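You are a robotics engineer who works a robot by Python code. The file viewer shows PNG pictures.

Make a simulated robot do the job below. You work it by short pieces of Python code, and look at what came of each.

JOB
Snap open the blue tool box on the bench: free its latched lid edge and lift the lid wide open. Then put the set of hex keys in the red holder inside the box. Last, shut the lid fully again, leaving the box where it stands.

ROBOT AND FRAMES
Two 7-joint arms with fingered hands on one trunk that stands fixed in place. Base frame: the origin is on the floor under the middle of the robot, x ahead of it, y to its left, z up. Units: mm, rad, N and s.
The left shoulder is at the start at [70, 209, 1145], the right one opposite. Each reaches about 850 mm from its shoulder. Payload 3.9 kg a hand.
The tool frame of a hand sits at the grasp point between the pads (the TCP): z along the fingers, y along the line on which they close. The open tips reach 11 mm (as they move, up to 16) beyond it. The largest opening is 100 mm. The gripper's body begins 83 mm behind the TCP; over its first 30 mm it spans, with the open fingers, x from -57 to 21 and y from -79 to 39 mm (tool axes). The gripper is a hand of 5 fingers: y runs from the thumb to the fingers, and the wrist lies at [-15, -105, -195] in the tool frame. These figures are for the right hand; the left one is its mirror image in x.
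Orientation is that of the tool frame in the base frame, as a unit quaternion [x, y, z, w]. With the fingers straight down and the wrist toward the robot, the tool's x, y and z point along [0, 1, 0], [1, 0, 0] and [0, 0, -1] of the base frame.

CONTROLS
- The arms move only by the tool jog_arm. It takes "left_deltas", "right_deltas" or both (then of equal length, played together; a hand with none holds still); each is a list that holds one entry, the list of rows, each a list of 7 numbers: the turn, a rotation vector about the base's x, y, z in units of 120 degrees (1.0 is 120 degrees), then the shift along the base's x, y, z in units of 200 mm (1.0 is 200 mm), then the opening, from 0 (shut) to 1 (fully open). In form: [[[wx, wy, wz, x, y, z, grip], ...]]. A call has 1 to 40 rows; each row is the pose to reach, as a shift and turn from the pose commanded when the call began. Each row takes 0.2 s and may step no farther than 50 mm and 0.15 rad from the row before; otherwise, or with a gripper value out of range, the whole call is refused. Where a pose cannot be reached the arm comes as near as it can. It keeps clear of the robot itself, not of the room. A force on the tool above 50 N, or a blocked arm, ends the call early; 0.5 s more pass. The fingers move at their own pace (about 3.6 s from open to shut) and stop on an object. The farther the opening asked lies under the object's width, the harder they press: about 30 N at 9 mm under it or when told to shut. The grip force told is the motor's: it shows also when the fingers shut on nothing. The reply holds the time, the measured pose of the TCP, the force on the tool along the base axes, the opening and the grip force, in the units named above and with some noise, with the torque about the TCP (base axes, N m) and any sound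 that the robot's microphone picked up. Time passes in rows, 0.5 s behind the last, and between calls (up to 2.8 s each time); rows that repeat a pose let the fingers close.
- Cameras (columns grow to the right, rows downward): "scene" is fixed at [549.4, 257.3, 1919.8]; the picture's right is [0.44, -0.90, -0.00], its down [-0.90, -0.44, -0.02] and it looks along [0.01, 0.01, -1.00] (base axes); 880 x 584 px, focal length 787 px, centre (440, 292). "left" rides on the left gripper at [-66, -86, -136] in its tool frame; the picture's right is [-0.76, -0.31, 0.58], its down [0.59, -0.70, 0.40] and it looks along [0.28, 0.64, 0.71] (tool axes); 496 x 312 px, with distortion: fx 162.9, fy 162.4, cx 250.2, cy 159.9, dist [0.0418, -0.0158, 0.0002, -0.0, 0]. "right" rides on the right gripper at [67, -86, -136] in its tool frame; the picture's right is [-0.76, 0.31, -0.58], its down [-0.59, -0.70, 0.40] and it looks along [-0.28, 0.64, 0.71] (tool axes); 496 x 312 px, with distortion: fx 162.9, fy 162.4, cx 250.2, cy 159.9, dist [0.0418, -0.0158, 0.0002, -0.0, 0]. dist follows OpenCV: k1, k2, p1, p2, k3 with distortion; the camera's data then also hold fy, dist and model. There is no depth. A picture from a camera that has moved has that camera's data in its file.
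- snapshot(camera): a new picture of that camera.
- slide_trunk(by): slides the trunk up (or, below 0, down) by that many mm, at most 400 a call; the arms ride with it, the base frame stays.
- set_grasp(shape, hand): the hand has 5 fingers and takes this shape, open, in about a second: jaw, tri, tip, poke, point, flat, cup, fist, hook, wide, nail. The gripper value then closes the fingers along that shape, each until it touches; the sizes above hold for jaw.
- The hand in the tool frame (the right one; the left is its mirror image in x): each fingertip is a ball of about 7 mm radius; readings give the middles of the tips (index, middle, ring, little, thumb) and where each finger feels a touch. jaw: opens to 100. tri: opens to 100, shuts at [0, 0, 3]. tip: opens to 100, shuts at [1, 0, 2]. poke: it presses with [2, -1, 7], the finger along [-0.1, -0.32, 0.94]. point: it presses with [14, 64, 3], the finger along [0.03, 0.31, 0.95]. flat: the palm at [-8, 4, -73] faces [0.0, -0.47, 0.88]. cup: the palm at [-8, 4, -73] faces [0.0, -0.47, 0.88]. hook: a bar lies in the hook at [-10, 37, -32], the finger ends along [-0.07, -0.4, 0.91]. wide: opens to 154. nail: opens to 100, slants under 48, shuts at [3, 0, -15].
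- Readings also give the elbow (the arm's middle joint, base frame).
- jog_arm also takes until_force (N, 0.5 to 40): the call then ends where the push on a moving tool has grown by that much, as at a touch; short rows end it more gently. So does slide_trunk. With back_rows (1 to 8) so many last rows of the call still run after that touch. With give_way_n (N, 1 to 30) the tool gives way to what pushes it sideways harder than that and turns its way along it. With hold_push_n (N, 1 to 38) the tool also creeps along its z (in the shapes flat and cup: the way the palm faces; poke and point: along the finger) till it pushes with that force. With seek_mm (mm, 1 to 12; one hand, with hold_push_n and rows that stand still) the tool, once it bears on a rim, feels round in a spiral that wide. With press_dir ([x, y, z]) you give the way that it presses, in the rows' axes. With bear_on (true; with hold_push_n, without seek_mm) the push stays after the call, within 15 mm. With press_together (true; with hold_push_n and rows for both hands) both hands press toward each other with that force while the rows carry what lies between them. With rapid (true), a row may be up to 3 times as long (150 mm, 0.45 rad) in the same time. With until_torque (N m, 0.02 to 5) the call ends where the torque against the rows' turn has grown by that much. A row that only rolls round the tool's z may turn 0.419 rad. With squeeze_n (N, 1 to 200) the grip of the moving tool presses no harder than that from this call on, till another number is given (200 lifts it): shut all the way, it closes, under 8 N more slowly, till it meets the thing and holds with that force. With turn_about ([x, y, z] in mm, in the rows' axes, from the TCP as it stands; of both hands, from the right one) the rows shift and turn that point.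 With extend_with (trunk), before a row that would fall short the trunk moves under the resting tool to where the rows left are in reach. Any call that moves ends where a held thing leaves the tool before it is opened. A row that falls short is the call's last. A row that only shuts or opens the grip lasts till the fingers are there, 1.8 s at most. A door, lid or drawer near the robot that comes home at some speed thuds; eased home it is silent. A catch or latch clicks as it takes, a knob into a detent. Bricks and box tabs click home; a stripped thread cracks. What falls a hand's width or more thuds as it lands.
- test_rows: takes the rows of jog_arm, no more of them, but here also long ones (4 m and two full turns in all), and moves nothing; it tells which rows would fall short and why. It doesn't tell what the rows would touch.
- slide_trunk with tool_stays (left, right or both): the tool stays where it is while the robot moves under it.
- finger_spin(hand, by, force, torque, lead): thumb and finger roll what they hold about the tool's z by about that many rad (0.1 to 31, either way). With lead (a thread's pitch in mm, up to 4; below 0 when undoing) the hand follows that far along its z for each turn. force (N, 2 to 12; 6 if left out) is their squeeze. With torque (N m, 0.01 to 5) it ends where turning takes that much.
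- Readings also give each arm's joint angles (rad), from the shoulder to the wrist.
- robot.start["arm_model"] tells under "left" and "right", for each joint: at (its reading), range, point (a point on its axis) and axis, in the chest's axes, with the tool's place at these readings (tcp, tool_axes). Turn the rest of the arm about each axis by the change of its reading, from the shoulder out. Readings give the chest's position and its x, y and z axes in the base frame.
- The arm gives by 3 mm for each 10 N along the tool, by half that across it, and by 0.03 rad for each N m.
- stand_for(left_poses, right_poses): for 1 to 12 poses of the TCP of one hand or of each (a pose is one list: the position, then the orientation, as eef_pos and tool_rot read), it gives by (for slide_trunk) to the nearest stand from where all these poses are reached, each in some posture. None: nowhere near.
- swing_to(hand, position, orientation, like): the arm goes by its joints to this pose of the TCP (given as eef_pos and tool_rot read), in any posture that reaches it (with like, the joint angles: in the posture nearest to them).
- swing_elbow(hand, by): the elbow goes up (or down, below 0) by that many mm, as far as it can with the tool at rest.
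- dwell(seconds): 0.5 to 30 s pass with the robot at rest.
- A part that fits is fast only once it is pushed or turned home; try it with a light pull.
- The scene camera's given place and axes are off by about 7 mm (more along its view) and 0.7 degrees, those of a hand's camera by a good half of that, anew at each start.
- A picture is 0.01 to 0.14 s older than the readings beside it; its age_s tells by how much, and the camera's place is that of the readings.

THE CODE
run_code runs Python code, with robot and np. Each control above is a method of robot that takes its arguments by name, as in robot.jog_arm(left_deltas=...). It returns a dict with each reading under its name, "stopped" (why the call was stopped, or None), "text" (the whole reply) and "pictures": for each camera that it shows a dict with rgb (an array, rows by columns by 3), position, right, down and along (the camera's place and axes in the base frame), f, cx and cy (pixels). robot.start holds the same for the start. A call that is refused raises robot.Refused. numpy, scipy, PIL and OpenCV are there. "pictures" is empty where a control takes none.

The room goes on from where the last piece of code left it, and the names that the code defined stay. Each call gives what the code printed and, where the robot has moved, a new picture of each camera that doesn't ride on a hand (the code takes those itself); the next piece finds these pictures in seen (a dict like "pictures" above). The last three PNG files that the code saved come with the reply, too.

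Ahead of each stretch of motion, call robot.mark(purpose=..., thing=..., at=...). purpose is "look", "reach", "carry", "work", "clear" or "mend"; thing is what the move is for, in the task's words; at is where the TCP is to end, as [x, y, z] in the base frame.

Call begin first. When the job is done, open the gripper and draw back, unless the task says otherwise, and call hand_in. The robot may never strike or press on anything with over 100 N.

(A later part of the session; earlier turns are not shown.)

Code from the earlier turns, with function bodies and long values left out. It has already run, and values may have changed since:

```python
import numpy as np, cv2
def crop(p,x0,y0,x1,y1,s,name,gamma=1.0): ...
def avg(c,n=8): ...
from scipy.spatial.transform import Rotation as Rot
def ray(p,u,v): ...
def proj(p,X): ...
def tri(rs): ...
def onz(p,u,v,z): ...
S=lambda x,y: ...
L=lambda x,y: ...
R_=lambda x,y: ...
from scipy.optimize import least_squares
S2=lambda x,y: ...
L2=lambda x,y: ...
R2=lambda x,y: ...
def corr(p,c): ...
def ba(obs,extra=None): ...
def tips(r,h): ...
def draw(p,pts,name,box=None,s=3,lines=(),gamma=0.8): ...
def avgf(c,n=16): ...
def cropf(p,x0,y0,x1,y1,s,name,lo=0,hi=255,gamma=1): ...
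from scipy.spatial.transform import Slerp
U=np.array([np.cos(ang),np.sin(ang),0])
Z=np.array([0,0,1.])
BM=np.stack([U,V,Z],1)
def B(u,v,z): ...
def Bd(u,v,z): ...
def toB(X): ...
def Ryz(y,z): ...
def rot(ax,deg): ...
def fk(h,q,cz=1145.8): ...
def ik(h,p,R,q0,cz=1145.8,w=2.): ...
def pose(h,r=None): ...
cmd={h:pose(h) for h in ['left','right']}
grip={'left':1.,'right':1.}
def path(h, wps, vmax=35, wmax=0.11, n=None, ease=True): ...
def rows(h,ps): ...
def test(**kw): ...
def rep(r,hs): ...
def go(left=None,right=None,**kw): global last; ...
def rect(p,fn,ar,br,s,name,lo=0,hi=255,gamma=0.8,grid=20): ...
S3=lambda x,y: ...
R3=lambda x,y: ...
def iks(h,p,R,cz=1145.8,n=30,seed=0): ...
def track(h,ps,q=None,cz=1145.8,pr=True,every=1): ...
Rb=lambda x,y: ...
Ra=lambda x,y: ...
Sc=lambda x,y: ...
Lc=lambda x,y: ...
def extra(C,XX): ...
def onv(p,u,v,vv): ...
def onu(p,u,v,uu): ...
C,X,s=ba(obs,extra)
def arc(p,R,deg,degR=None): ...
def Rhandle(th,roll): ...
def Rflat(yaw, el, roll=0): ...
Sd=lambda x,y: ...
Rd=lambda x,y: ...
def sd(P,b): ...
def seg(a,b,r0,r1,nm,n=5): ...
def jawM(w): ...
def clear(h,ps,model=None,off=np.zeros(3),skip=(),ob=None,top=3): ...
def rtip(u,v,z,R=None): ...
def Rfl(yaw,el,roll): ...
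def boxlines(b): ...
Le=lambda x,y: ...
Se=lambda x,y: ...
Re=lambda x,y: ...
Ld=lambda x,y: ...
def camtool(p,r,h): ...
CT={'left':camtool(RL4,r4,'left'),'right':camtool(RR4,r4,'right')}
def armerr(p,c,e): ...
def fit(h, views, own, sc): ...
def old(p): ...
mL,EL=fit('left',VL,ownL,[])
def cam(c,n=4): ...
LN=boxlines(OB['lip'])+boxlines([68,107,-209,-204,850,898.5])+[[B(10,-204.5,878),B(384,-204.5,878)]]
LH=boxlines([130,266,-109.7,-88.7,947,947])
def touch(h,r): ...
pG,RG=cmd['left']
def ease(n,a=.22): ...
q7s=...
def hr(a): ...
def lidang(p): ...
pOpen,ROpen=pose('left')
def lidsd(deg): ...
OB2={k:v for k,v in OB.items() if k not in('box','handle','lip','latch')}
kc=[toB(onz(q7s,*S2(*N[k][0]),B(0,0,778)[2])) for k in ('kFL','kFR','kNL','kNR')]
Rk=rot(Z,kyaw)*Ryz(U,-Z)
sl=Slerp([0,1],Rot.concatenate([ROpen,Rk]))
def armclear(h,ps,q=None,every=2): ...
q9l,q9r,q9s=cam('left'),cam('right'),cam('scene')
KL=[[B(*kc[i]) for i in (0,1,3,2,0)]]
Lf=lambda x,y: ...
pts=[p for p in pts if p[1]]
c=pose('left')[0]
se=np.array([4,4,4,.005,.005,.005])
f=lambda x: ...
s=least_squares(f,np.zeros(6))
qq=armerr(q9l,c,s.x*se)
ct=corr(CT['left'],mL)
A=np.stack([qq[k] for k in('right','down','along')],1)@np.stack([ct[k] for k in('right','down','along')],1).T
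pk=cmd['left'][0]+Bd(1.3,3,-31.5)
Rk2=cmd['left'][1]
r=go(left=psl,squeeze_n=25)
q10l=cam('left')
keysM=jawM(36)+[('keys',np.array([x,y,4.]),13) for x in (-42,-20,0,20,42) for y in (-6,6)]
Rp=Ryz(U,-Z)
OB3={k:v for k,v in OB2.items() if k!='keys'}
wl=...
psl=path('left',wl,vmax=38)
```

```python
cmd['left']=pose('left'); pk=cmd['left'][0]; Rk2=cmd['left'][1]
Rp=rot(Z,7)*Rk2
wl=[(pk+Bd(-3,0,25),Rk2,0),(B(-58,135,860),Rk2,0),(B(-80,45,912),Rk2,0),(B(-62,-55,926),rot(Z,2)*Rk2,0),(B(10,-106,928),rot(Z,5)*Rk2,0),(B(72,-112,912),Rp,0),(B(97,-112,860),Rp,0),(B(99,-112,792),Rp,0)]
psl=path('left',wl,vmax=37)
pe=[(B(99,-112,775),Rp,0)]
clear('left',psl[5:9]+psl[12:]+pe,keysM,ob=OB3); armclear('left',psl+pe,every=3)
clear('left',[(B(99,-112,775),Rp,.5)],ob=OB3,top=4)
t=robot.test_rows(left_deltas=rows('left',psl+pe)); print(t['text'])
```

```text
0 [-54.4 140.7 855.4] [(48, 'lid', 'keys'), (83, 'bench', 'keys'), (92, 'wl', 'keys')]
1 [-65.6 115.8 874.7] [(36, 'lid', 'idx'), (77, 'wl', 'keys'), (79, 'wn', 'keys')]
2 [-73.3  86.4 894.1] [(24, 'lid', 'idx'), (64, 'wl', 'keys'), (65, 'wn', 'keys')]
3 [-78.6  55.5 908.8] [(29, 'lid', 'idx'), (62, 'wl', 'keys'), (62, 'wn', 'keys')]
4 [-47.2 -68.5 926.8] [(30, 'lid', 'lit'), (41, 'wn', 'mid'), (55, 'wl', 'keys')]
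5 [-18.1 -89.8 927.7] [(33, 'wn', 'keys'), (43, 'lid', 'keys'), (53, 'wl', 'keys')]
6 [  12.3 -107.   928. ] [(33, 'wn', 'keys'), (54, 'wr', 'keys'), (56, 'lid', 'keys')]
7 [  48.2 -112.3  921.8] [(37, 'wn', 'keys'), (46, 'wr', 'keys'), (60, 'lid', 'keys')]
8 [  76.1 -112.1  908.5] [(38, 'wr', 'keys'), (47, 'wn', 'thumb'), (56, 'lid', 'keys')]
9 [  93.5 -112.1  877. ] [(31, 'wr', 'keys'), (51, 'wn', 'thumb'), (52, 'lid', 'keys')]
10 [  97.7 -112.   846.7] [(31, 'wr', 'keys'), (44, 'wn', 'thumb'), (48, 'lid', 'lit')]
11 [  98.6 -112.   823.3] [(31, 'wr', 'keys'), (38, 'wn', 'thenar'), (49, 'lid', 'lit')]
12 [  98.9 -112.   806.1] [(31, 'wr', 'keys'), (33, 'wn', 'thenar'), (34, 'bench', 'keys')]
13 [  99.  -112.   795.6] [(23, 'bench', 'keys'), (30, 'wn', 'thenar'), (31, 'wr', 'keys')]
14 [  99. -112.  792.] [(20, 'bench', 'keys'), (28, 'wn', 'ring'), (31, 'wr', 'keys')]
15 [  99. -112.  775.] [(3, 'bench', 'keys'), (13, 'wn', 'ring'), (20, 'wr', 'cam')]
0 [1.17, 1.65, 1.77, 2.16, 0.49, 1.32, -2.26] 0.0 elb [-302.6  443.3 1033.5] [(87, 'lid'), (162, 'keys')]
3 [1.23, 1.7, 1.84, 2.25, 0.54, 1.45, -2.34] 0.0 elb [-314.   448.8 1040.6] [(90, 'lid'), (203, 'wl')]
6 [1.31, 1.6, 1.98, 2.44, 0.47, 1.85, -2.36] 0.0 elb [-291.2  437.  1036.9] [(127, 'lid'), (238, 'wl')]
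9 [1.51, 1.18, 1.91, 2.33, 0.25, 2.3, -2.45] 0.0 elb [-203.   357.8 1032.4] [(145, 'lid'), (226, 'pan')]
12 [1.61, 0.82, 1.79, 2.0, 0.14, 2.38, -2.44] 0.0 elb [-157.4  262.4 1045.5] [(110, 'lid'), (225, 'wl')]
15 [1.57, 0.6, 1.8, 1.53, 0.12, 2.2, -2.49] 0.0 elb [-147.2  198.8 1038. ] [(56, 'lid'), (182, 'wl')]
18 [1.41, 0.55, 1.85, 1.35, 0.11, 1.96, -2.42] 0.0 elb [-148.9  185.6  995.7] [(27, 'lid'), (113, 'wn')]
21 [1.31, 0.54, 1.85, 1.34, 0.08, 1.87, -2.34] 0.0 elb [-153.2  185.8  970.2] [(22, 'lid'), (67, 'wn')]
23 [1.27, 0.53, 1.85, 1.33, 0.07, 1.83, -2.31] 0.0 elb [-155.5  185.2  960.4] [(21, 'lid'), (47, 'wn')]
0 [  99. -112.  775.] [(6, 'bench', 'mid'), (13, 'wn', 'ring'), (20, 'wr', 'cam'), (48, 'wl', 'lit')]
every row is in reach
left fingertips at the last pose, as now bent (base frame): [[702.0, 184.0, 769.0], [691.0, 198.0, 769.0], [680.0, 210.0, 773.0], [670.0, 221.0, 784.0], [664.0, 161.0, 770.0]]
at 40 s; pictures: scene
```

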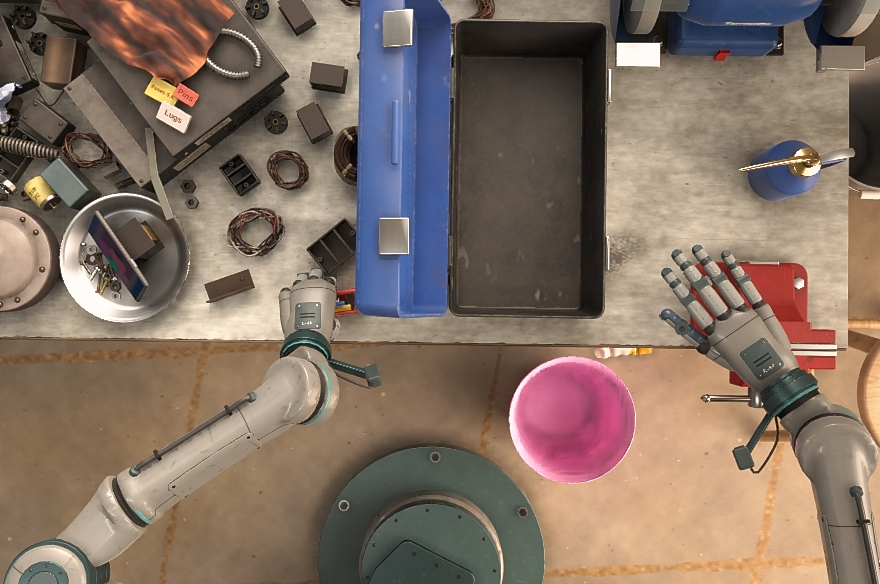

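```python
robot.mark(purpose='carry',thing='set of hex keys in the red holder',at=B(99,-112,776).tolist())
r=go(left=psl); touch('left',r); print(toB(r['left_elbow']),r['left_joint angles'])
q11l,q11r=cam('left'),cam('right')
draw(q11l,[],'c.png',s=3,gamma=.6); draw(q11r,[],'b.png',s=3,lines=LN)
```

```text
t 44.5 stopped: None
left tcpB [ 101.2 -109.7  792.4] F_B [ 0.2 -0.5 -2.8] M [-0.03, 0.0, 0.03] w 27.4 gf 25.4
   left_touch : [[-6.7, 16.9, 3.5], [10.3, 16.7, 4.0], [26.9, 16.3, 0.3], None, [0.0, -19.2, 3.3]]
   left joints allow a turn about the tool's z of : [0.873, -0.873]
  left normal [-4.3 -0.2  0.6] at [ 119.1 -113.   788.9]
  left normal [-4.9 -1.4  0.3] at [115.6 -96.4 788.4]
  left normal [-4.9  0.1 -0.5] at [112.  -80.2 792.2]
  left normal [ 4.   0.6 -0.3] at [  82.4 -113.5  789.1]
[-154.1  188.   960.6] [1.272, 0.539, 1.899, 1.342, 0.045, 1.88, -2.375]
at 45 s; pictures: scene, c.png, b.png
```

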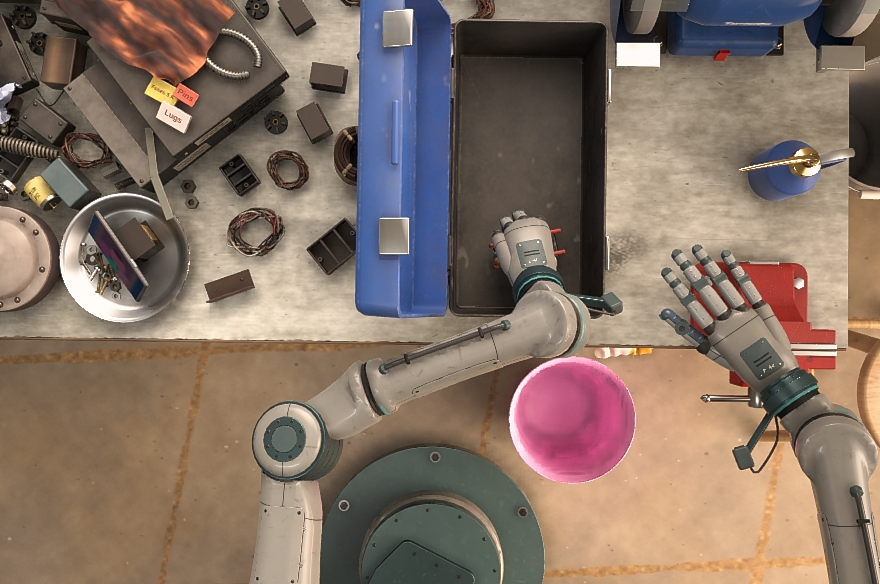

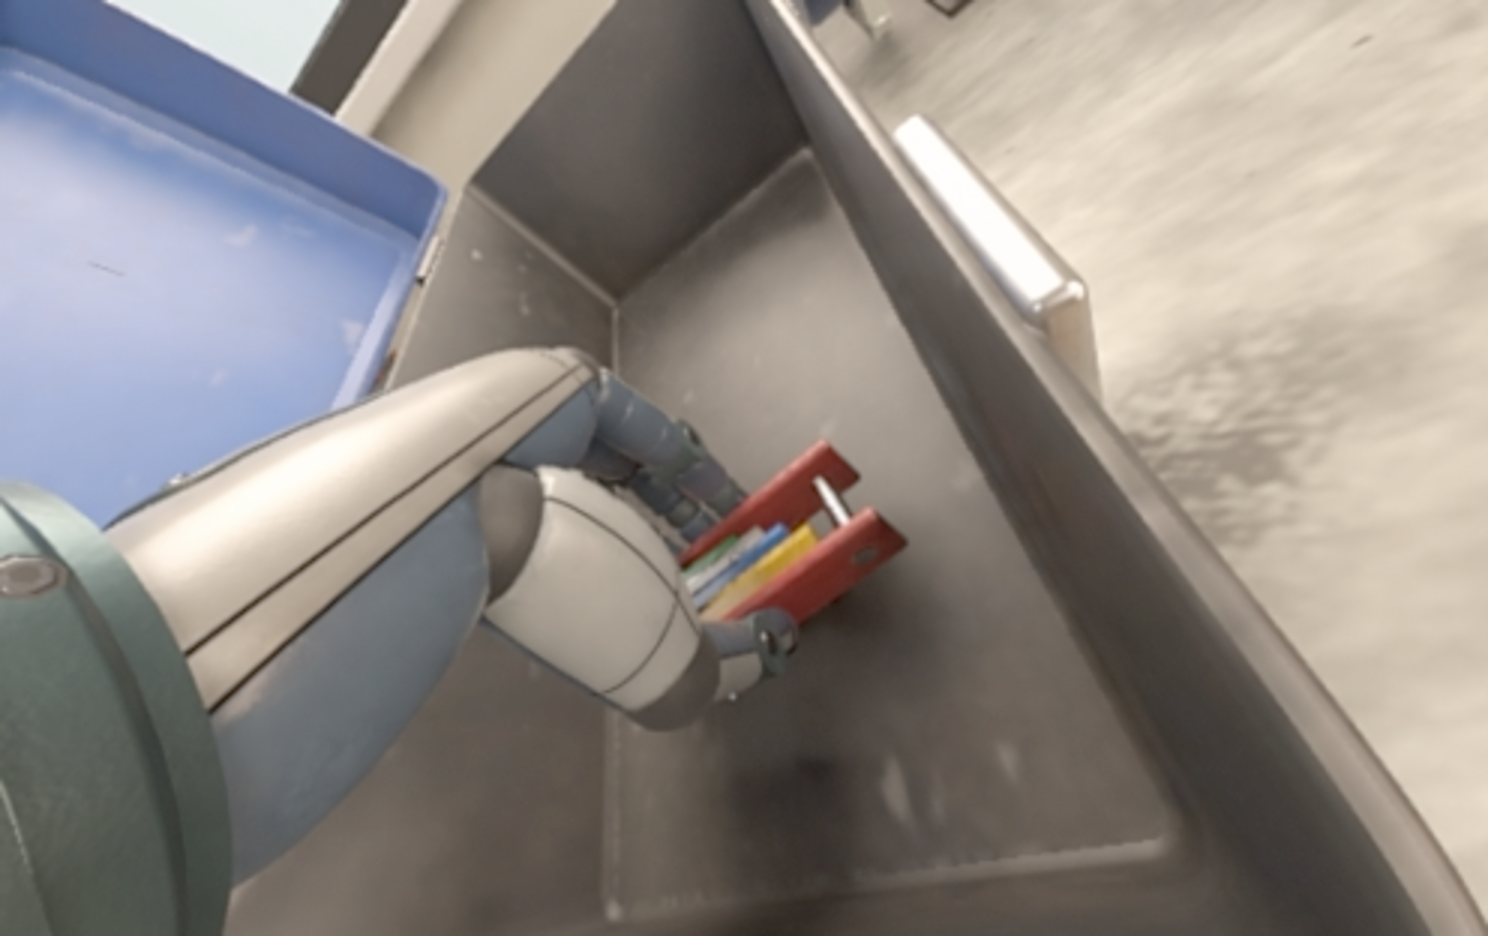

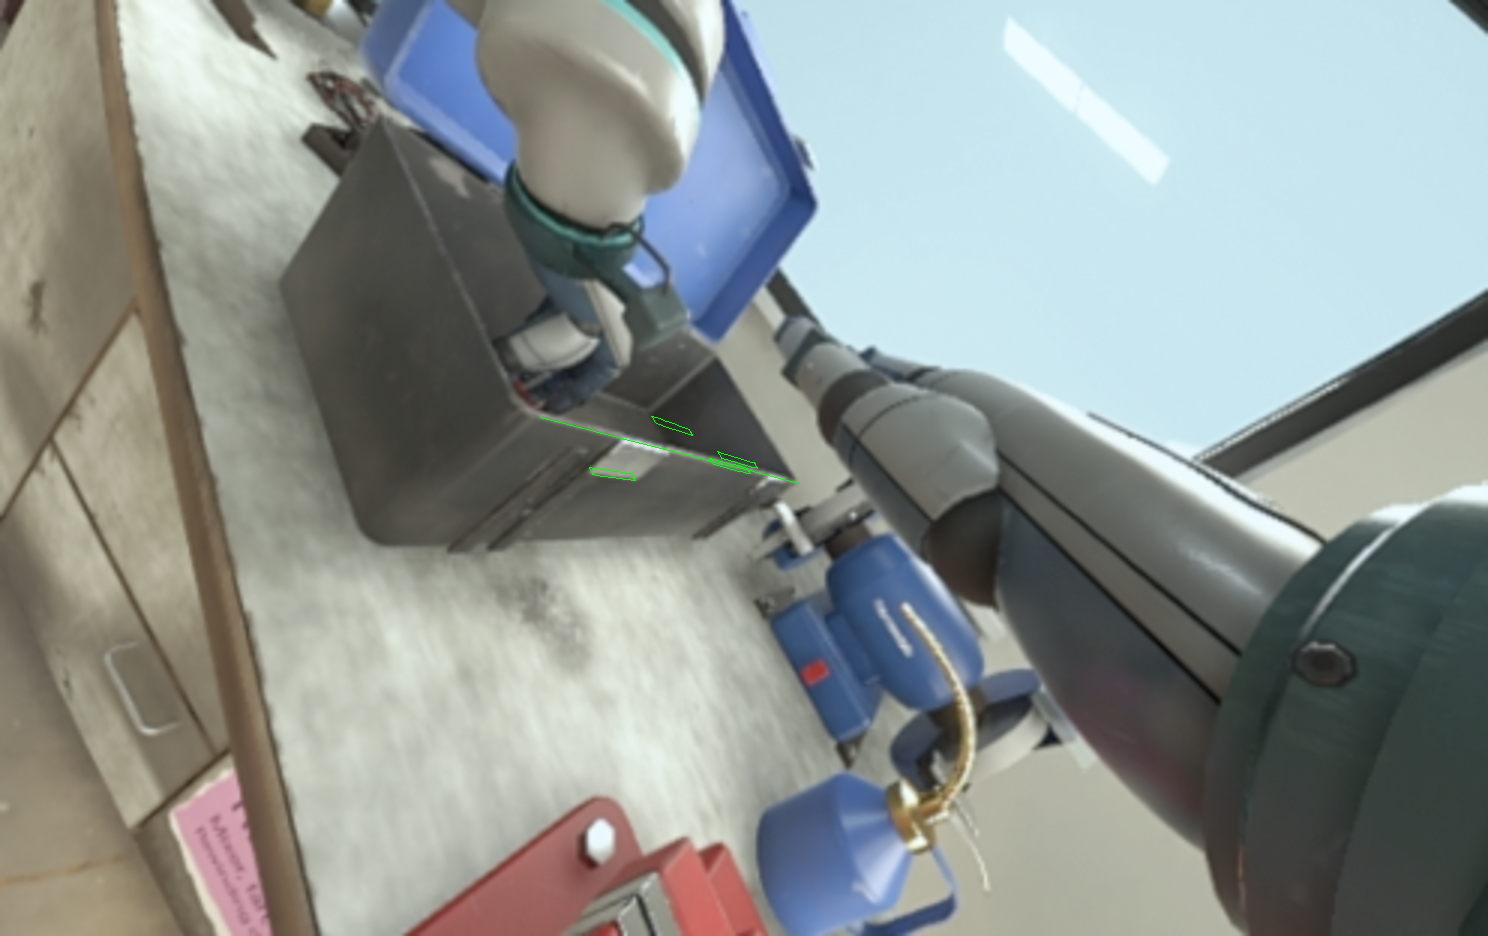

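```python
cmd['left']=pose('left'); pc,Rc=cmd['left']
psl=[(pc+Bd(0,0,-d),Rc,0.) for d in (5,10,14,17,20,23)]
r=go(left=psl,until_force=4); touch('left',r)
q12l=cam('left'); draw(q12l,[],'c.png',s=2.5,gamma=.6)
```

```text
t 46.2 stopped: stopped in row 6 (left hand): the force on the tool changed by as much as was asked; the commanded pose now lies on the row's line, as far along as the tool got
left tcpB [  99.3 -111.2  778.2] F_B [-0.2  0.3 -1.8] M [0.01, 0.01, 0.0] w 27.1 gf 24.8
   left_touch : [[-6.9, 17.5, 3.9], [10.7, 16.7, 3.6], [27.1, 15.6, 0.7], None, [-0.3, -19.9, 3.3]]
   left joints allow a turn about the tool's z of : [0.873, -0.873]
   stopped in row 6 (left hand) : the force on the tool changed by as much as was asked; the commanded pose now lies on the row's line, as far along as the tool got
  left normal [-3.7 -0.3  0.2] at [ 117.8 -114.6  774.3]
  left normal [-5.  -1.   0.7] at [113.6 -97.5 774.6]
  left normal [-5.8 -1.1  0.9] at [109.3 -81.6 777.6]
  left normal [ 4.4 -0.  -0.5] at [  79.8 -115.4  774.9]
at 46 s; pictures: scene, c.png
```

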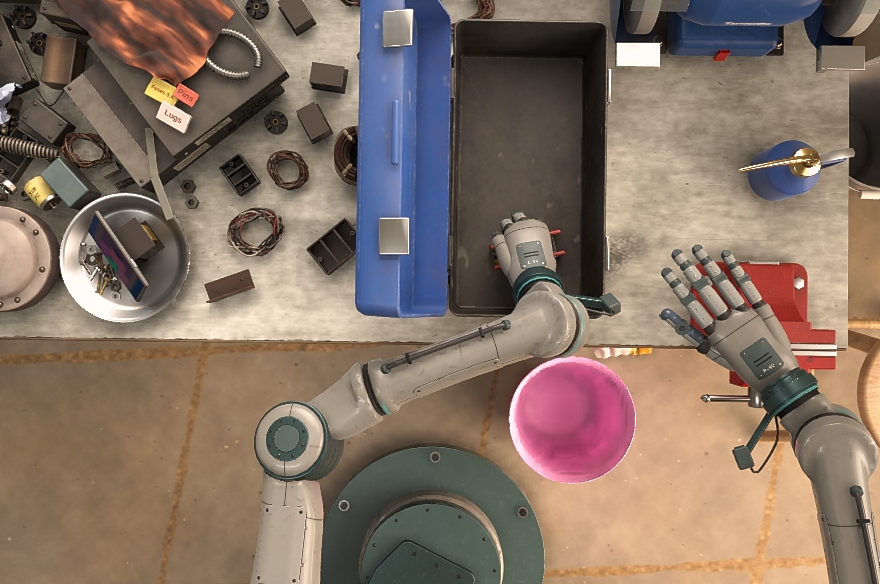

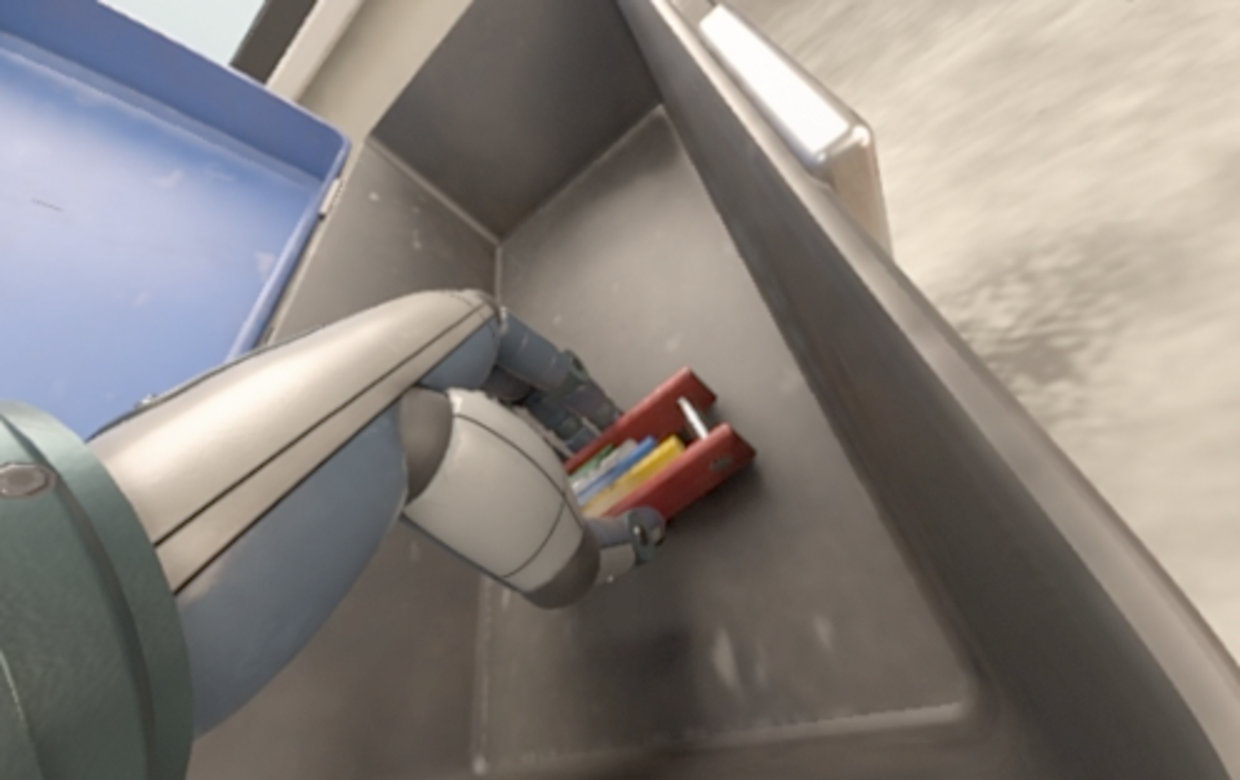

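```python
pc,Rc=cmd['left']
Rh=rot(U,-98)*RG
sl=Slerp([0,1],Rot.concatenate([Rc,Rh]))
ph=pOpen+Bd(-4,16,0)
grip['left']=.5
wl=[(pc+Bd(0,0,55),Rc,.5),(B(72,-112,902),Rc,.48),(B(8,-104,925),Rc,.45),(B(-66,-50,940),sl(.03),.42),(B(-82,45,950),sl(.1),.42),(B(-48,140,955),sl(.27),.42),(B(45,178,958),sl(.55),.42),(B(128,152,966),sl(.86),.42),(ph,Rh,.42)]
psl=[(pc,Rc,.5)]+path('left',wl,vmax=37,wmax=.135)
print(len(psl))
clear('left',psl,ob=OB3,top=2); armclear('left',psl,every=3)
t=robot.test_rows(left_deltas=rows('left',psl)); print(t['text'])
def steps(h,ps):
    pp=[cmd[h]]+[x[:2] for x in ps]
    return max(np.linalg.norm(a[0]-b[0]) for a,b in zip(pp,pp[1:])),max((a[1]*b[1].inv()).magnitude() for a,b in zip(pp,pp[1:]))
print(steps('left',psl))
```

```text
34
0 [  99.3 -111.2  778.2] [(9, 'bench', 'mid'), (17, 'wn', 'ring')]
1 [  99.3 -111.2  780.7] [(12, 'bench', 'mid'), (19, 'wn', 'ring')]
2 [  99.3 -111.2  788.1] [(19, 'bench', 'mid'), (25, 'wn', 'ring')]
3 [  99.3 -111.2  800.3] [(31, 'bench', 'mid'), (31, 'wn', 'thenar')]
4 [  99.3 -111.2  817.1] [(35, 'wn', 'thenar'), (48, 'bench', 'mid')]
5 [  99.1 -111.2  838.3] [(39, 'wn', 'thumb'), (47, 'lid', 'lit')]
6 [  92.7 -111.6  866.4] [(42, 'wn', 'thumb'), (50, 'lid', 'lit')]
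7 [  77.9 -112.1  895.3] [(37, 'wn', 'thumb'), (57, 'lid', 'lit')]
8 [  53.4 -111.8  912.2] [(28, 'wn', 'thumb'), (61, 'lid', 'lit')]
9 [  16.9 -107.3  922.7] [(35, 'wn', 'thumb'), (60, 'lid', 'lit')]
10 [-13.9 -91.7 930.1] [(39, 'wn', 'mid'), (47, 'lid', 'lit')]
11 [-43.9 -70.2 935.7] [(31, 'lid', 'lit'), (47, 'wn', 'mid')]
12 [-67.2 -48.7 940.3] [(30, 'lid', 'lit'), (62, 'wn', 'mid')]
13 [-80.7 -18.4 944.5] [(37, 'lid', 'ring'), (74, 'wl', 'mid')]
14 [-85.   20.2 948.1] [(38, 'lid', 'idx'), (83, 'wl', 'idx')]
15 [-79.4  54.5 950.7] [(35, 'lid', 'idx'), (94, 'wl', 'idx')]
16 [-67.8  90.6 952.7] [(26, 'lid', 'idx'), (112, 'wl', 'idx')]
17 [-54.8 124.8 954.3] [(30, 'lid', 'idx'), (136, 'wl', 'idx')]
18 [-43.1 147.9 955.4] [(46, 'lid', 'idx'), (155, 'wl', 'idx')]
19 [-24.8 163.4 956.1] [(56, 'lid', 'idx'), (168, 'wl', 'idx')]
20 [ -1.5 173.5 956.6] [(64, 'lid', 'idx'), (172, 'blk', 'thumb')]
21 [ 22.6 178.3 957.2] [(68, 'lid', 'idx'), (161, 'blk', 'thumb')]
22 [ 43.1 178.3 957.9] [(67, 'lid', 'idx'), (149, 'pan', 'wrist')]
23 [ 59.8 175.  959.2] [(63, 'lid', 'idx'), (116, 'pan', 'wrist')]
24 [ 77.  170.7 961.2] [(54, 'lid', 'idx'), (84, 'pan', 'wrist')]
25 [ 94.3 165.5 963.4] [(47, 'lid', 'idx'), (57, 'pan', 'wrist')]
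26 [110.8 159.5 965.2] [(38, 'pan', 'wrist'), (43, 'lid', 'idx')]
27 [124.7 153.5 966. ] [(26, 'pan', 'wrist'), (39, 'lid', 'idx')]
28 [135.1 147.  965.8] [(20, 'pan', 'wrist'), (35, 'lid', 'idx')]
29 [141.9 139.  965.3] [(21, 'pan', 'wrist'), (28, 'lid', 'thumb')]
30 [146.5 131.7 964.6] [(21, 'lid', 'thumb'), (25, 'pan', 'wrist')]
31 [149.5 126.2 964. ] [(15, 'lid', 'thumb'), (28, 'wire', 'wrist')]
32 [151.3 122.9 963.6] [(13, 'lid', 'thumb'), (25, 'wire', 'wrist')]
33 [151.9 121.8 963.5] [(12, 'lid', 'thumb'), (23, 'wire', 'wrist')]
0 [1.25, 0.53, 1.89, 1.33, 0.05, 1.85, -2.34] 0.0 elb [-156.5  185.7  956.3] [(21, 'lid'), (50, 'wn')]
3 [1.29, 0.54, 1.89, 1.34, 0.06, 1.89, -2.38] 0.0 elb [-153.9  186.1  967. ] [(22, 'lid'), (71, 'wn')]
6 [1.42, 0.55, 1.88, 1.37, 0.08, 2.02, -2.47] 0.0 elb [-148.4  186.6 1000.7] [(30, 'lid'), (128, 'wl')]
9 [1.57, 0.63, 1.81, 1.66, 0.08, 2.3, -2.47] 0.0 elb [-147.9  210.  1037.8] [(72, 'lid'), (191, 'wl')]
12 [1.63, 0.89, 1.81, 2.13, 0.09, 2.46, -2.41] 0.0 elb [-163.9  282.3 1049.5] [(129, 'lid'), (233, 'pan')]
15 [1.5, 1.41, 2.01, 2.48, 0.35, 2.08, -2.32] 0.2 elb [-248.7  406.9 1038.1] [(175, 'lid'), (261, 'pan')]
18 [1.87, 2.06, 1.56, 2.48, 0.82, 1.08, -2.47] 18.7 elb [-412.6  473.3  997.7] [(180, 'lid'), (287, 'pan')]
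21 [1.93, 2.18, 1.27, 2.29, 1.17, 0.32, -2.72] 0.1 elb [-441.8  470.2  972. ] [(187, 'pan'), (205, 'lid')]
24 [1.44, 1.89, 1.44, 1.93, 1.15, -0.58, -2.18] 0.0 elb [-368.1  468.  1034.8] [(86, 'pan'), (149, 'bench')]
27 [1.41, 1.53, 1.34, 1.46, 1.34, -1.23, -1.96] 0.0 elb [-274.9  426.5 1017. ] [(28, 'pan'), (81, 'wire')]
30 [1.29, 1.24, 1.39, 1.09, 1.52, -1.64, -1.77] 0.0 elb [-217.8  372.5  992.3] [(27, 'pan'), (36, 'wire')]
33 [1.25, 1.13, 1.43, 0.93, 1.57, -1.77, -1.68] 0.0 elb [-201.4  347.8  979.5] [(25, 'wire'), (31, 'pc')]
left hand would fall short: row 17, 18, 19, 20, 21, 22, 23, 24, 25 (row 17: joint 4 at its end (1 is at the shoulder); short by 28.0 mm and 0.087 rad; another posture of the arm reaches the last pose; with extend_with the robot looks for a place from which the rows are in reach)
left fingertips at the last pose, as now bent (base frame): [[623.0, 403.0, 981.0], [636.0, 415.0, 980.0], [646.0, 428.0, 980.0], [649.0, 448.0, 983.0], [629.0, 405.0, 936.0]]
(np.float64(38.999300728075696), 0.13523088490537005)
at 46 s; pictures: scene
```

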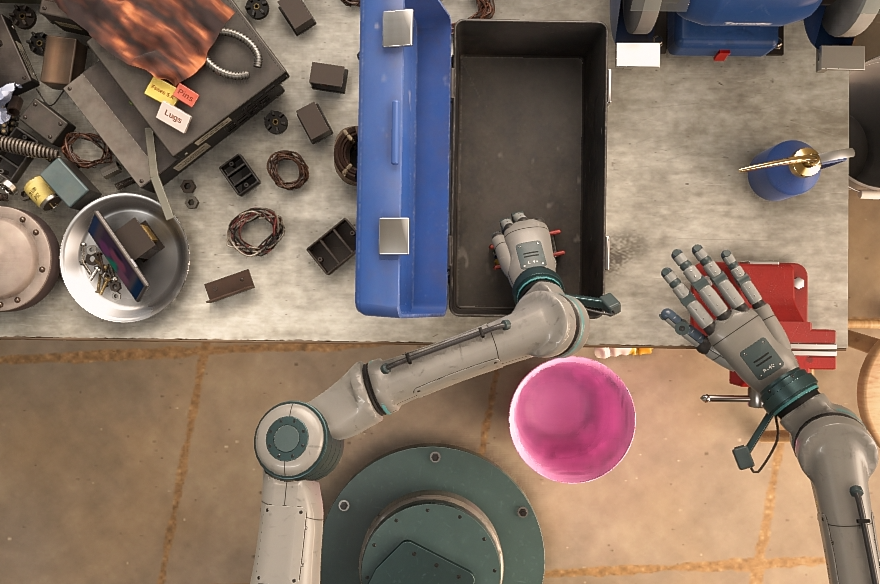

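```python
Ry=rot(Z,-36)*Rc
sl=Slerp([0,1],Rot.concatenate([Ry,Rh]))
wl=[(pc+Bd(0,0,55),Rc,.5),(B(72,-112,902),Rc,.48),(B(8,-104,925),Rc,.45),(B(-66,-50,945),rot(Z,-6)*Rc,.42),(B(-82,45,960),rot(Z,-18)*Rc,.42),(B(-45,142,965),Ry,.42),(B(48,176,966),sl(.42),.42),(B(128,152,968),sl(.82),.42),(ph,Rh,.42)]
psl=[(pc,Rc,.5)]+path('left',wl,vmax=38,wmax=.135)
print(len(psl),steps('left',psl))
clear('left',psl[9:],ob=OB3,top=2); armclear('left',psl,every=3)
t=robot.test_rows(left_deltas=rows('left',psl)); print(t['text'])
```

```text
37 (np.float64(39.73470685449555), 0.1595187172446901)
0 [  24.7 -109.2  920.3] [(32, 'wn', 'thumb'), (61, 'lid', 'lit')]
1 [ -7.6 -95.5 929.6] [(40, 'wn', 'mid'), (51, 'lid', 'lit')]
2 [-38.4 -74.6 937.4] [(35, 'lid', 'lit'), (47, 'wn', 'mid')]
3 [-63.7 -52.4 944.2] [(28, 'lid', 'lit'), (63, 'wn', 'mid')]
4 [-79.2 -24.4 950.8] [(30, 'lid', 'lit'), (77, 'wl', 'mid')]
5 [-85.3  14.4 956.7] [(33, 'lid', 'lit'), (87, 'wl', 'mid')]
6 [-80.6  49.9 960.4] [(24, 'lid', 'lit'), (95, 'wl', 'idx')]
7 [-67.7  86.9 962.7] [(12, 'lid', 'ring'), (108, 'wl', 'idx')]
8 [-53.4 123.1 964.4] [(8, 'lid', 'idx'), (129, 'wl', 'idx')]
9 [-42.8 146.  965.1] [(17, 'lid', 'idx'), (144, 'wl', 'idx')]
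10 [-30.9 159.5 965.3] [(26, 'lid', 'idx'), (154, 'wl', 'idx')]
11 [-15.3 168.8 965.5] [(37, 'lid', 'idx'), (163, 'wl', 'idx')]
12 [  2.3 174.4 965.6] [(45, 'lid', 'idx'), (169, 'wl', 'idx')]
13 [ 20.4 177.  965.7] [(52, 'lid', 'idx'), (174, 'wl', 'idx')]
14 [ 37.2 177.1 965.9] [(56, 'lid', 'idx'), (168, 'blk', 'thumb')]
15 [ 51.5 175.4 966.1] [(55, 'lid', 'idx'), (163, 'blk', 'thumb')]
16 [ 65.4 172.7 966.4] [(53, 'lid', 'idx'), (142, 'pan', 'wrist')]
17 [ 79.8 169.3 966.9] [(48, 'lid', 'idx'), (114, 'pan', 'wrist')]
18 [ 94.4 165.1 967.3] [(43, 'lid', 'idx'), (87, 'pan', 'wrist')]
19 [108.6 160.2 967.7] [(40, 'lid', 'idx'), (64, 'pan', 'wrist')]
20 [121.5 155.  968. ] [(38, 'lid', 'idx'), (43, 'pan', 'wrist')]
21 [131.7 149.8 967.9] [(29, 'pan', 'wrist'), (36, 'lid', 'idx')]
22 [138.9 142.9 967.1] [(21, 'pan', 'wrist'), (31, 'lid', 'idx')]
23 [143.9 135.8 965.9] [(21, 'pan', 'wrist'), (26, 'lid', 'thumb')]
24 [147.5 129.8 964.9] [(19, 'lid', 'thumb'), (25, 'pan', 'wrist')]
25 [150.  125.3 964.1] [(15, 'lid', 'thumb'), (29, 'wire', 'wrist')]
26 [151.4 122.6 963.7] [(12, 'lid', 'thumb'), (25, 'wire', 'wrist')]
27 [151.9 121.8 963.5] [(12, 'lid', 'thumb'), (23, 'wire', 'wrist')]
0 [1.25, 0.53, 1.89, 1.33, 0.05, 1.85, -2.34] 0.0 elb [-156.5  185.7  956.3] [(21, 'lid'), (50, 'wn')]
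3 [1.29, 0.54, 1.89, 1.34, 0.06, 1.89, -2.37] 0.0 elb [-154.   186.1  966.3] [(22, 'lid'), (70, 'wn')]
6 [1.41, 0.55, 1.88, 1.37, 0.08, 2.01, -2.46] 0.0 elb [-148.7  186.2  997.5] [(29, 'lid'), (123, 'wl')]
9 [1.56, 0.62, 1.81, 1.63, 0.08, 2.28, -2.48] 0.0 elb [-147.6  206.8 1035.6] [(68, 'lid'), (187, 'wl')]
12 [1.63, 0.87, 1.83, 2.08, 0.15, 2.43, -2.49] 0.0 elb [-162.5  278.3 1050.3] [(123, 'lid'), (234, 'pan')]
15 [1.52, 1.34, 2.07, 2.34, 0.51, 2.12, -2.65] 0.0 elb [-232.9  392.3 1039.6] [(152, 'lid'), (250, 'pan')]
18 [0.95, 1.87, 2.54, 2.25, 1.21, 1.37, -2.97] 4.3 elb [-351.2  456.8 1090.2] [(139, 'lid'), (321, 'pan')]
21 [0.89, 2.12, 2.35, 2.23, 1.57, 0.64, -2.97] 22.2 elb [-404.4  456.7 1129.9] [(156, 'lid'), (277, 'pan')]
24 [1.29, 2.0, 1.81, 2.17, 1.57, 0.15, -2.97] 42.0 elb [-396.8  471.5 1063.8] [(169, 'lid'), (194, 'pan')]
27 [0.88, 1.78, 1.97, 1.71, 0.93, -0.82, -1.84] 0.0 elb [-327.3  453.1 1060.5] [(89, 'pan'), (166, 'bench')]
30 [0.88, 1.45, 1.96, 1.33, 1.12, -1.26, -1.81] 0.0 elb [-263.5  416.8  999.9] [(30, 'pan'), (82, 'wire')]
33 [0.89, 1.2, 2.01, 1.05, 1.19, -1.53, -1.71] 0.0 elb [-225.9  372.   958.7] [(26, 'pan'), (38, 'wire')]
36 [0.9, 1.1, 2.03, 0.93, 1.21, -1.63, -1.65] 0.0 elb [-213.6  350.8  945.6] [(25, 'wire'), (31, 'pc')]
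left hand would fall short: row 20, 21, 22, 23, 24, 25, 26, 27, 28, 29, 30, 31, 32, 33, 34, 35, 36, 37 (row 20: joint 3, 7 at its end (1 is at the shoulder); short by 10.0 mm and 0.035 rad; another posture of the arm reaches the last pose; with extend_with the robot looks for a place from which the rows are in reach)
left fingertips at the last pose, as now bent (base frame): [[623.0, 403.0, 981.0], [636.0, 415.0, 980.0], [646.0, 428.0, 980.0], [649.0, 448.0, 983.0], [629.0, 405.0, 936.0]]
at 46 s; pictures: scene
```

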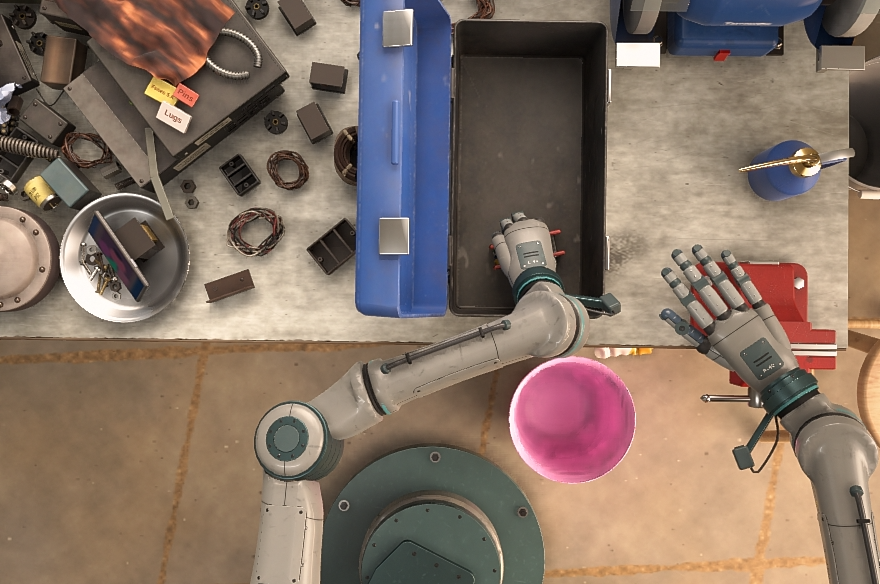

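```python
Ry=rot(Z,-9)*Rc
sl=Slerp([0,1],Rot.concatenate([Ry,Rh]))
wl=[(pc+Bd(0,0,55),Rc,.5),(B(72,-112,902),Rc,.48),(B(8,-104,925),Rc,.45),(B(-64,-50,932),rot(Z,-4)*Rc,.42),(B(-78,45,934),Ry,.42),(B(-48,135,936),sl(.03),.42),(B(20,170,940),sl(.2),.42),(B(85,172,950),sl(.5),.42),(B(134,148,965),sl(.86),.42),(ph,Rh,.42)]
psl=[(pc,Rc,.5)]+path('left',wl,vmax=40,wmax=.135)
print(len(psl),steps('left',psl))
clear('left',psl[9:],ob=OB3,top=2); armclear('left',psl,every=3)
t=robot.test_rows(left_deltas=rows('left',psl)); print(t['text'])
```

```text
37 (np.float64(40.82530154113855), 0.15148016200774628)
0 [  16.6 -107.3  923.4] [(36, 'wn', 'thumb'), (60, 'lid', 'lit')]
1 [-16.4 -89.8 928.1] [(36, 'wn', 'mid'), (45, 'lid', 'lit')]
2 [-47.9 -65.9 930.9] [(28, 'lid', 'lit'), (44, 'wn', 'mid')]
3 [-69.6 -41.5 932.4] [(26, 'lid', 'lit'), (57, 'wn', 'mid')]
4 [-79.8  -4.6 933.2] [(31, 'lid', 'mid'), (65, 'wl', 'mid')]
5 [-79.6  36.2 933.8] [(28, 'lid', 'idx'), (71, 'wl', 'idx')]
6 [-70.8  72.5 934.6] [(20, 'lid', 'idx'), (86, 'wl', 'idx')]
7 [-58.3 110.4 935.3] [(14, 'lid', 'idx'), (111, 'wl', 'idx')]
8 [-44.9 140.1 936.2] [(29, 'lid', 'idx'), (136, 'wl', 'idx')]
9 [-19.6 158.3 937.6] [(41, 'lid', 'idx'), (151, 'wl', 'idx')]
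10 [  9.8 167.9 939.2] [(54, 'lid', 'idx'), (155, 'blk', 'mid')]
11 [ 29.3 171.7 941. ] [(63, 'lid', 'idx'), (153, 'blk', 'thumb')]
12 [ 45.3 174.3 942.9] [(65, 'lid', 'idx'), (148, 'blk', 'thumb')]
13 [ 59.6 175.8 945. ] [(58, 'lid', 'idx'), (145, 'blk', 'thumb')]
14 [ 72.3 175.5 947.3] [(52, 'lid', 'idx'), (143, 'pc', 'ring')]
15 [ 83.2 172.8 949.6] [(47, 'lid', 'idx'), (142, 'pc', 'lit')]
16 [ 92.6 168.3 952.3] [(42, 'lid', 'idx'), (118, 'pan', 'wrist')]
17 [101.1 164.1 955.6] [(39, 'lid', 'idx'), (94, 'pan', 'wrist')]
18 [109.3 160.2 959.1] [(37, 'lid', 'idx'), (72, 'pan', 'wrist')]
19 [117.4 156.2 962.2] [(36, 'lid', 'idx'), (53, 'pan', 'wrist')]
20 [125.6 152.2 964.3] [(36, 'lid', 'idx'), (37, 'pan', 'wrist')]
21 [133.3 148.3 965. ] [(26, 'pan', 'wrist'), (34, 'lid', 'idx')]
22 [139.7 143.1 964.9] [(21, 'pan', 'wrist'), (31, 'lid', 'idx')]
23 [144.2 136.2 964.6] [(22, 'pan', 'wrist'), (26, 'lid', 'thumb')]
24 [147.5 130.  964.3] [(19, 'lid', 'thumb'), (26, 'pan', 'wrist')]
25 [149.9 125.4 963.9] [(15, 'lid', 'thumb'), (28, 'wire', 'wrist')]
26 [151.4 122.6 963.6] [(12, 'lid', 'thumb'), (25, 'wire', 'wrist')]
27 [151.9 121.8 963.5] [(12, 'lid', 'thumb'), (23, 'wire', 'wrist')]
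0 [1.25, 0.53, 1.89, 1.33, 0.05, 1.85, -2.34] 0.0 elb [-156.5  185.7  956.3] [(21, 'lid'), (50, 'wn')]
3 [1.29, 0.54, 1.89, 1.34, 0.06, 1.89, -2.38] 0.0 elb [-153.9  186.1  966.8] [(22, 'lid'), (71, 'wn')]
6 [1.42, 0.55, 1.88, 1.37, 0.08, 2.02, -2.47] 0.0 elb [-148.5  186.4  999.6] [(30, 'lid'), (126, 'wl')]
9 [1.57, 0.63, 1.81, 1.66, 0.08, 2.3, -2.47] 0.0 elb [-147.9  210.1 1038.3] [(72, 'lid'), (192, 'wl')]
12 [1.6, 0.91, 1.83, 2.13, 0.14, 2.44, -2.46] 0.0 elb [-165.9  288.9 1044.8] [(127, 'lid'), (228, 'pan')]
15 [1.49, 1.39, 2.01, 2.36, 0.43, 2.13, -2.53] 0.0 elb [-244.4  403.2 1036.5] [(139, 'lid'), (257, 'pan')]
18 [1.53, 1.8, 1.9, 2.34, 0.75, 1.5, -2.55] 0.0 elb [-344.6  461.  1041.7] [(129, 'lid'), (290, 'pan')]
21 [1.61, 1.94, 1.64, 2.21, 0.98, 0.72, -2.54] 0.0 elb [-384.   471.4 1029.4] [(149, 'lid'), (226, 'pan')]
24 [1.71, 1.93, 1.39, 2.05, 1.57, 0.12, -2.97] 7.1 elb [-378.6  469.9 1015.2] [(151, 'pan'), (175, 'lid')]
27 [1.2, 1.74, 1.65, 1.76, 1.14, -0.7, -2.08] 0.0 elb [-326.7  454.4 1040. ] [(73, 'pan'), (143, 'bench')]
30 [1.16, 1.47, 1.61, 1.38, 1.29, -1.26, -1.91] 0.0 elb [-263.5  417.8 1008.2] [(28, 'pan'), (73, 'wire')]
33 [1.11, 1.23, 1.66, 1.07, 1.39, -1.59, -1.75] 0.0 elb [-220.5  372.2  977.8] [(27, 'pan'), (35, 'wire')]
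36 [1.1, 1.13, 1.68, 0.93, 1.42, -1.71, -1.68] 0.0 elb [-206.6  350.4  965.7] [(25, 'wire'), (31, 'pc')]
left hand would fall short: row 25, 26, 27, 28, 29, 30, 31, 32, 33, 34, 35, 36, 37 (row 25: joint 7 at its end (1 is at the shoulder); short by 5.0 mm and 0.052 rad; another posture of the arm reaches the last pose; with extend_with the robot looks for a place from which the rows are in reach)
left fingertips at the last pose, as now bent (base frame): [[623.0, 403.0, 981.0], [636.0, 415.0, 980.0], [646.0, 428.0, 980.0], [649.0, 448.0, 983.0], [629.0, 405.0, 936.0]]
at 46 s; pictures: scene
```

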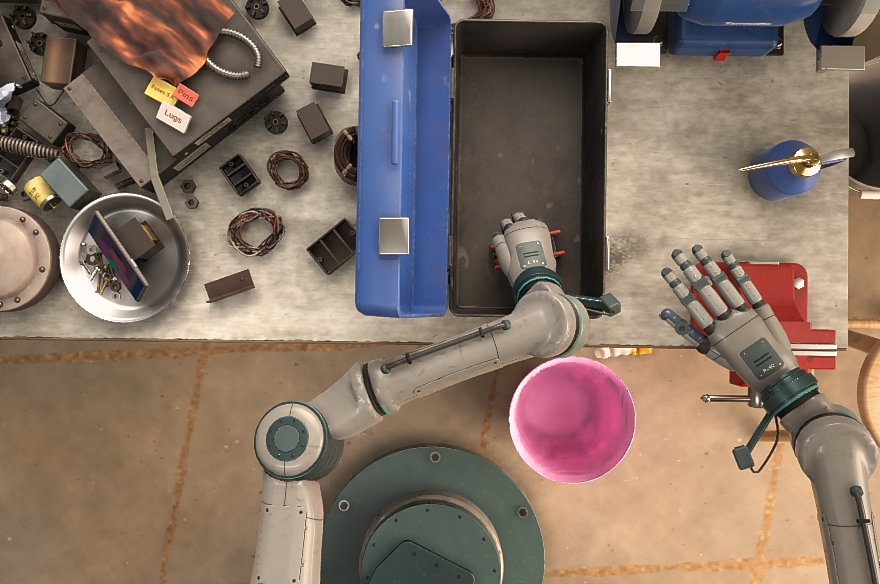

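```python
Ry=rot(Z,-5)*Rc
sl=Slerp([0,1],Rot.concatenate([Ry,Rh]))
wl=[(pc+Bd(0,0,55),Rc,.5),(B(72,-112,902),Rc,.48),(B(8,-104,922),Rc,.45),(B(-64,-50,922),rot(Z,-2)*Rc,.42),(B(-79,45,918),Ry,.42),(B(-50,135,915),sl(.03),.42),(B(28,170,918),rot(Z,3)*sl(.22),.42),(B(88,172,936),rot(Z,5)*sl(.5),.42),(B(134,148,963),sl(.86),.42),(ph,Rh,.42)]
psl=[(pc,Rc,.5)]+path('left',wl,vmax=42,wmax=.128)
print(len(psl),steps('left',psl))
clear('left',psl[7::2],ob=OB3,top=2); armclear('left',psl,every=2)
t=robot.test_rows(left_deltas=rows('left',psl)); print(t['text'])
```

```text
37 (np.float64(44.13948646808689), 0.1419661489655963)
0 [  75.  -112.1  899.1] [(36, 'wn', 'thumb'), (58, 'lid', 'lit')]
1 [   4.1 -102.   922. ] [(38, 'wn', 'mid'), (55, 'lid', 'lit')]
2 [-60.9 -53.4 922. ] [(24, 'lid', 'lit'), (44, 'wn', 'mid')]
3 [-81.5  22.7 919. ] [(30, 'lid', 'idx'), (60, 'wl', 'idx')]
4 [-62.5 103.7 915.7] [(18, 'lid', 'idx'), (101, 'wl', 'idx')]
5 [-25.4 156.1 915.5] [(46, 'lid', 'idx'), (138, 'blk', 'mid')]
6 [ 30.2 170.3 918.2] [(67, 'lid', 'idx'), (132, 'blk', 'thumb')]
7 [ 61.3 174.8 925. ] [(63, 'lid', 'idx'), (125, 'blk', 'thumb')]
8 [ 84.6 173.4 934.4] [(52, 'lid', 'idx'), (128, 'pc', 'ring')]
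9 [100.7 165.7 944. ] [(41, 'lid', 'idx'), (102, 'pan', 'wrist')]
10 [114.  158.9 954.8] [(36, 'lid', 'idx'), (61, 'pan', 'wrist')]
11 [127.6 151.5 962. ] [(33, 'pan', 'wrist'), (35, 'lid', 'idx')]
12 [140.  142.2 963.2] [(20, 'pan', 'wrist'), (30, 'lid', 'idx')]
13 [147.6 129.5 963.5] [(19, 'lid', 'thumb'), (27, 'pan', 'wrist')]
14 [151.4 122.6 963.5] [(12, 'lid', 'thumb'), (24, 'wire', 'wrist')]
0 [1.25, 0.53, 1.89, 1.33, 0.05, 1.85, -2.34] 0.0 elb [-156.5  185.7  956.3] [(21, 'lid'), (50, 'wn')]
2 [1.27, 0.53, 1.89, 1.34, 0.05, 1.87, -2.36] 0.0 elb [-155.2  185.9  961.3] [(22, 'lid'), (60, 'wn')]
4 [1.33, 0.54, 1.89, 1.35, 0.06, 1.92, -2.4] 0.0 elb [-152.   186.   976.2] [(24, 'lid'), (88, 'wn')]
6 [1.43, 0.55, 1.87, 1.38, 0.08, 2.03, -2.47] 0.0 elb [-148.1  186.8 1003.2] [(31, 'lid'), (132, 'wl')]
8 [1.54, 0.6, 1.83, 1.55, 0.09, 2.22, -2.49] 0.0 elb [-147.2  200.  1030.5] [(57, 'lid'), (177, 'wl')]
10 [1.59, 0.76, 1.79, 1.91, 0.09, 2.4, -2.44] 0.0 elb [-153.1  245.2 1041.7] [(99, 'lid'), (212, 'wl')]
12 [1.58, 0.98, 1.83, 2.2, 0.13, 2.44, -2.43] 0.0 elb [-173.7  307.8 1039.7] [(135, 'lid'), (222, 'pan')]
14 [1.48, 1.34, 1.95, 2.37, 0.33, 2.21, -2.45] 0.0 elb [-231.8  391.4 1033.1] [(139, 'lid'), (245, 'pan')]
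16 [1.48, 1.67, 1.93, 2.4, 0.56, 1.81, -2.45] 0.0 elb [-311.1  447.4 1041. ] [(126, 'lid'), (270, 'wl')]
18 [1.52, 1.85, 1.78, 2.34, 0.67, 1.27, -2.37] 0.0 elb [-357.9  465.2 1039.2] [(124, 'lid'), (267, 'pan')]
20 [1.56, 1.92, 1.62, 2.26, 0.68, 0.79, -2.24] 0.0 elb [-378.1  470.2 1032.4] [(139, 'lid'), (222, 'pan')]
22 [1.65, 1.94, 1.44, 2.16, 0.62, 0.38, -2.09] 0.0 elb [-383.4  471.1 1020.2] [(160, 'lid'), (173, 'pan')]
24 [1.99, 1.94, 1.09, 2.03, 0.54, 0.04, -1.98] 0.0 elb [-375.8  466.2  985.6] [(126, 'pan'), (173, 'keys')]
26 [2.23, 1.9, 0.81, 1.86, 0.68, -0.34, -2.0] 0.0 elb [-354.7  457.7  969.6] [(82, 'pan'), (143, 'bench')]
28 [2.43, 1.73, 0.5, 1.63, 0.99, -0.81, -2.0] 0.0 elb [-313.   445.1  988.3] [(48, 'pan'), (113, 'bench')]
30 [2.07, 1.37, 0.53, 1.37, 1.58, -1.43, -1.93] 0.0 elb [-247.   405.2 1042. ] [(25, 'pan'), (68, 'wire')]
32 [1.79, 1.19, 0.69, 1.15, 1.83, -1.75, -1.79] 0.0 elb [-209.6  366.4 1034.3] [(24, 'pan'), (41, 'wire')]
34 [1.63, 1.09, 0.79, 0.99, 1.95, -1.91, -1.69] 0.0 elb [-191.8  341.1 1019.1] [(29, 'wire'), (33, 'pan')]
36 [1.58, 1.06, 0.83, 0.93, 1.98, -1.96, -1.65] 0.0 elb [-186.6  331.9 1012.6] [(25, 'wire'), (31, 'pc')]
every row is in reach
left fingertips at the last pose, as now bent (base frame): [[623.0, 403.0, 981.0], [636.0, 415.0, 980.0], [646.0, 428.0, 980.0], [649.0, 448.0, 983.0], [629.0, 405.0, 936.0]]
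at 46 s; pictures: scene
```

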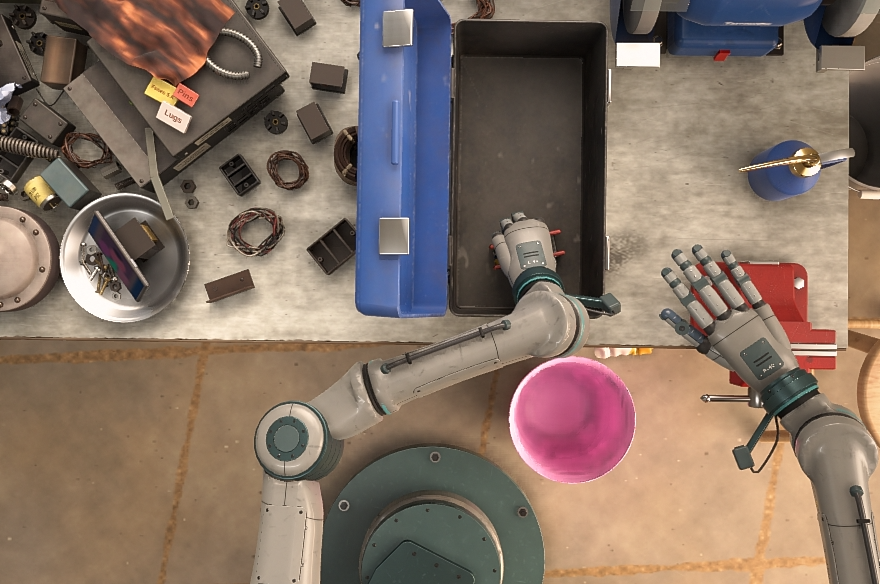

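```python
robot.mark(purpose='clear',thing='set of hex keys in the red holder',at=pc.tolist())
r=go(left=psl[:1])
if r['left_width']>44:
    robot.mark(purpose='reach',thing='lid of the blue tool box',at=ph.tolist())
    r=go(left=psl[1:]); cmd['left']=pose('left')
    print(r['left_joint angles'],toB(r['left_elbow']),r['chest position']); print(toB(tips(r,'left')))
    q13l,q13r=cam('left'),cam('right')
    def lidpt(Xw,a): return arc(Xw,Rot.identity(),a)[0]
    draw(q13l,np.vstack([tips(r,'left')]+[lidpt(X[k],105) for k in('m0','m1','m2','m6','c1','c2')]),'c.png',s=3,lines=[[lidpt(x,105) for x in LH[0]]],gamma=.6)
    draw(q13r,[],'b.png',s=2,lines=LN)
```

```text
t 47.4 stopped: None
left tcpB [  99.4 -111.5  778.2] F_B [ 0.3 -0.  -0.5] M [0.0, 0.02, -0.01] w 50.3 gf 0.0
   left_mean force : [0.09, 0.21, -0.04]
   right_mean force : [-0.08, -0.1, 0.02]
   left joints allow a turn about the tool's z of : [0.873, -0.873]
t 55.5 stopped: None
left tcpB [151.1 122.2 964.4] F_B [-0.1  0.3 -0.2] M [-0.05, 0.0, -0.02] w 41.9 gf 0.1
   left joints allow a turn about the tool's z of : [0.524, -1.745]
[1.58, 1.072, 0.855, 0.948, 1.953, -1.939, -1.66] [-189.3  337.4 1013.6] [0.5, 0.2, 1024.9]
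[[146.3 118.5 992.7]
 [162.8 124.2 992.5]
 [177.4 131.2 993.1]
 [187.1 148.6 993.2]
 [151.6 117.8 935.4]]
at 56 s; pictures: scene, c.png, b.png
```

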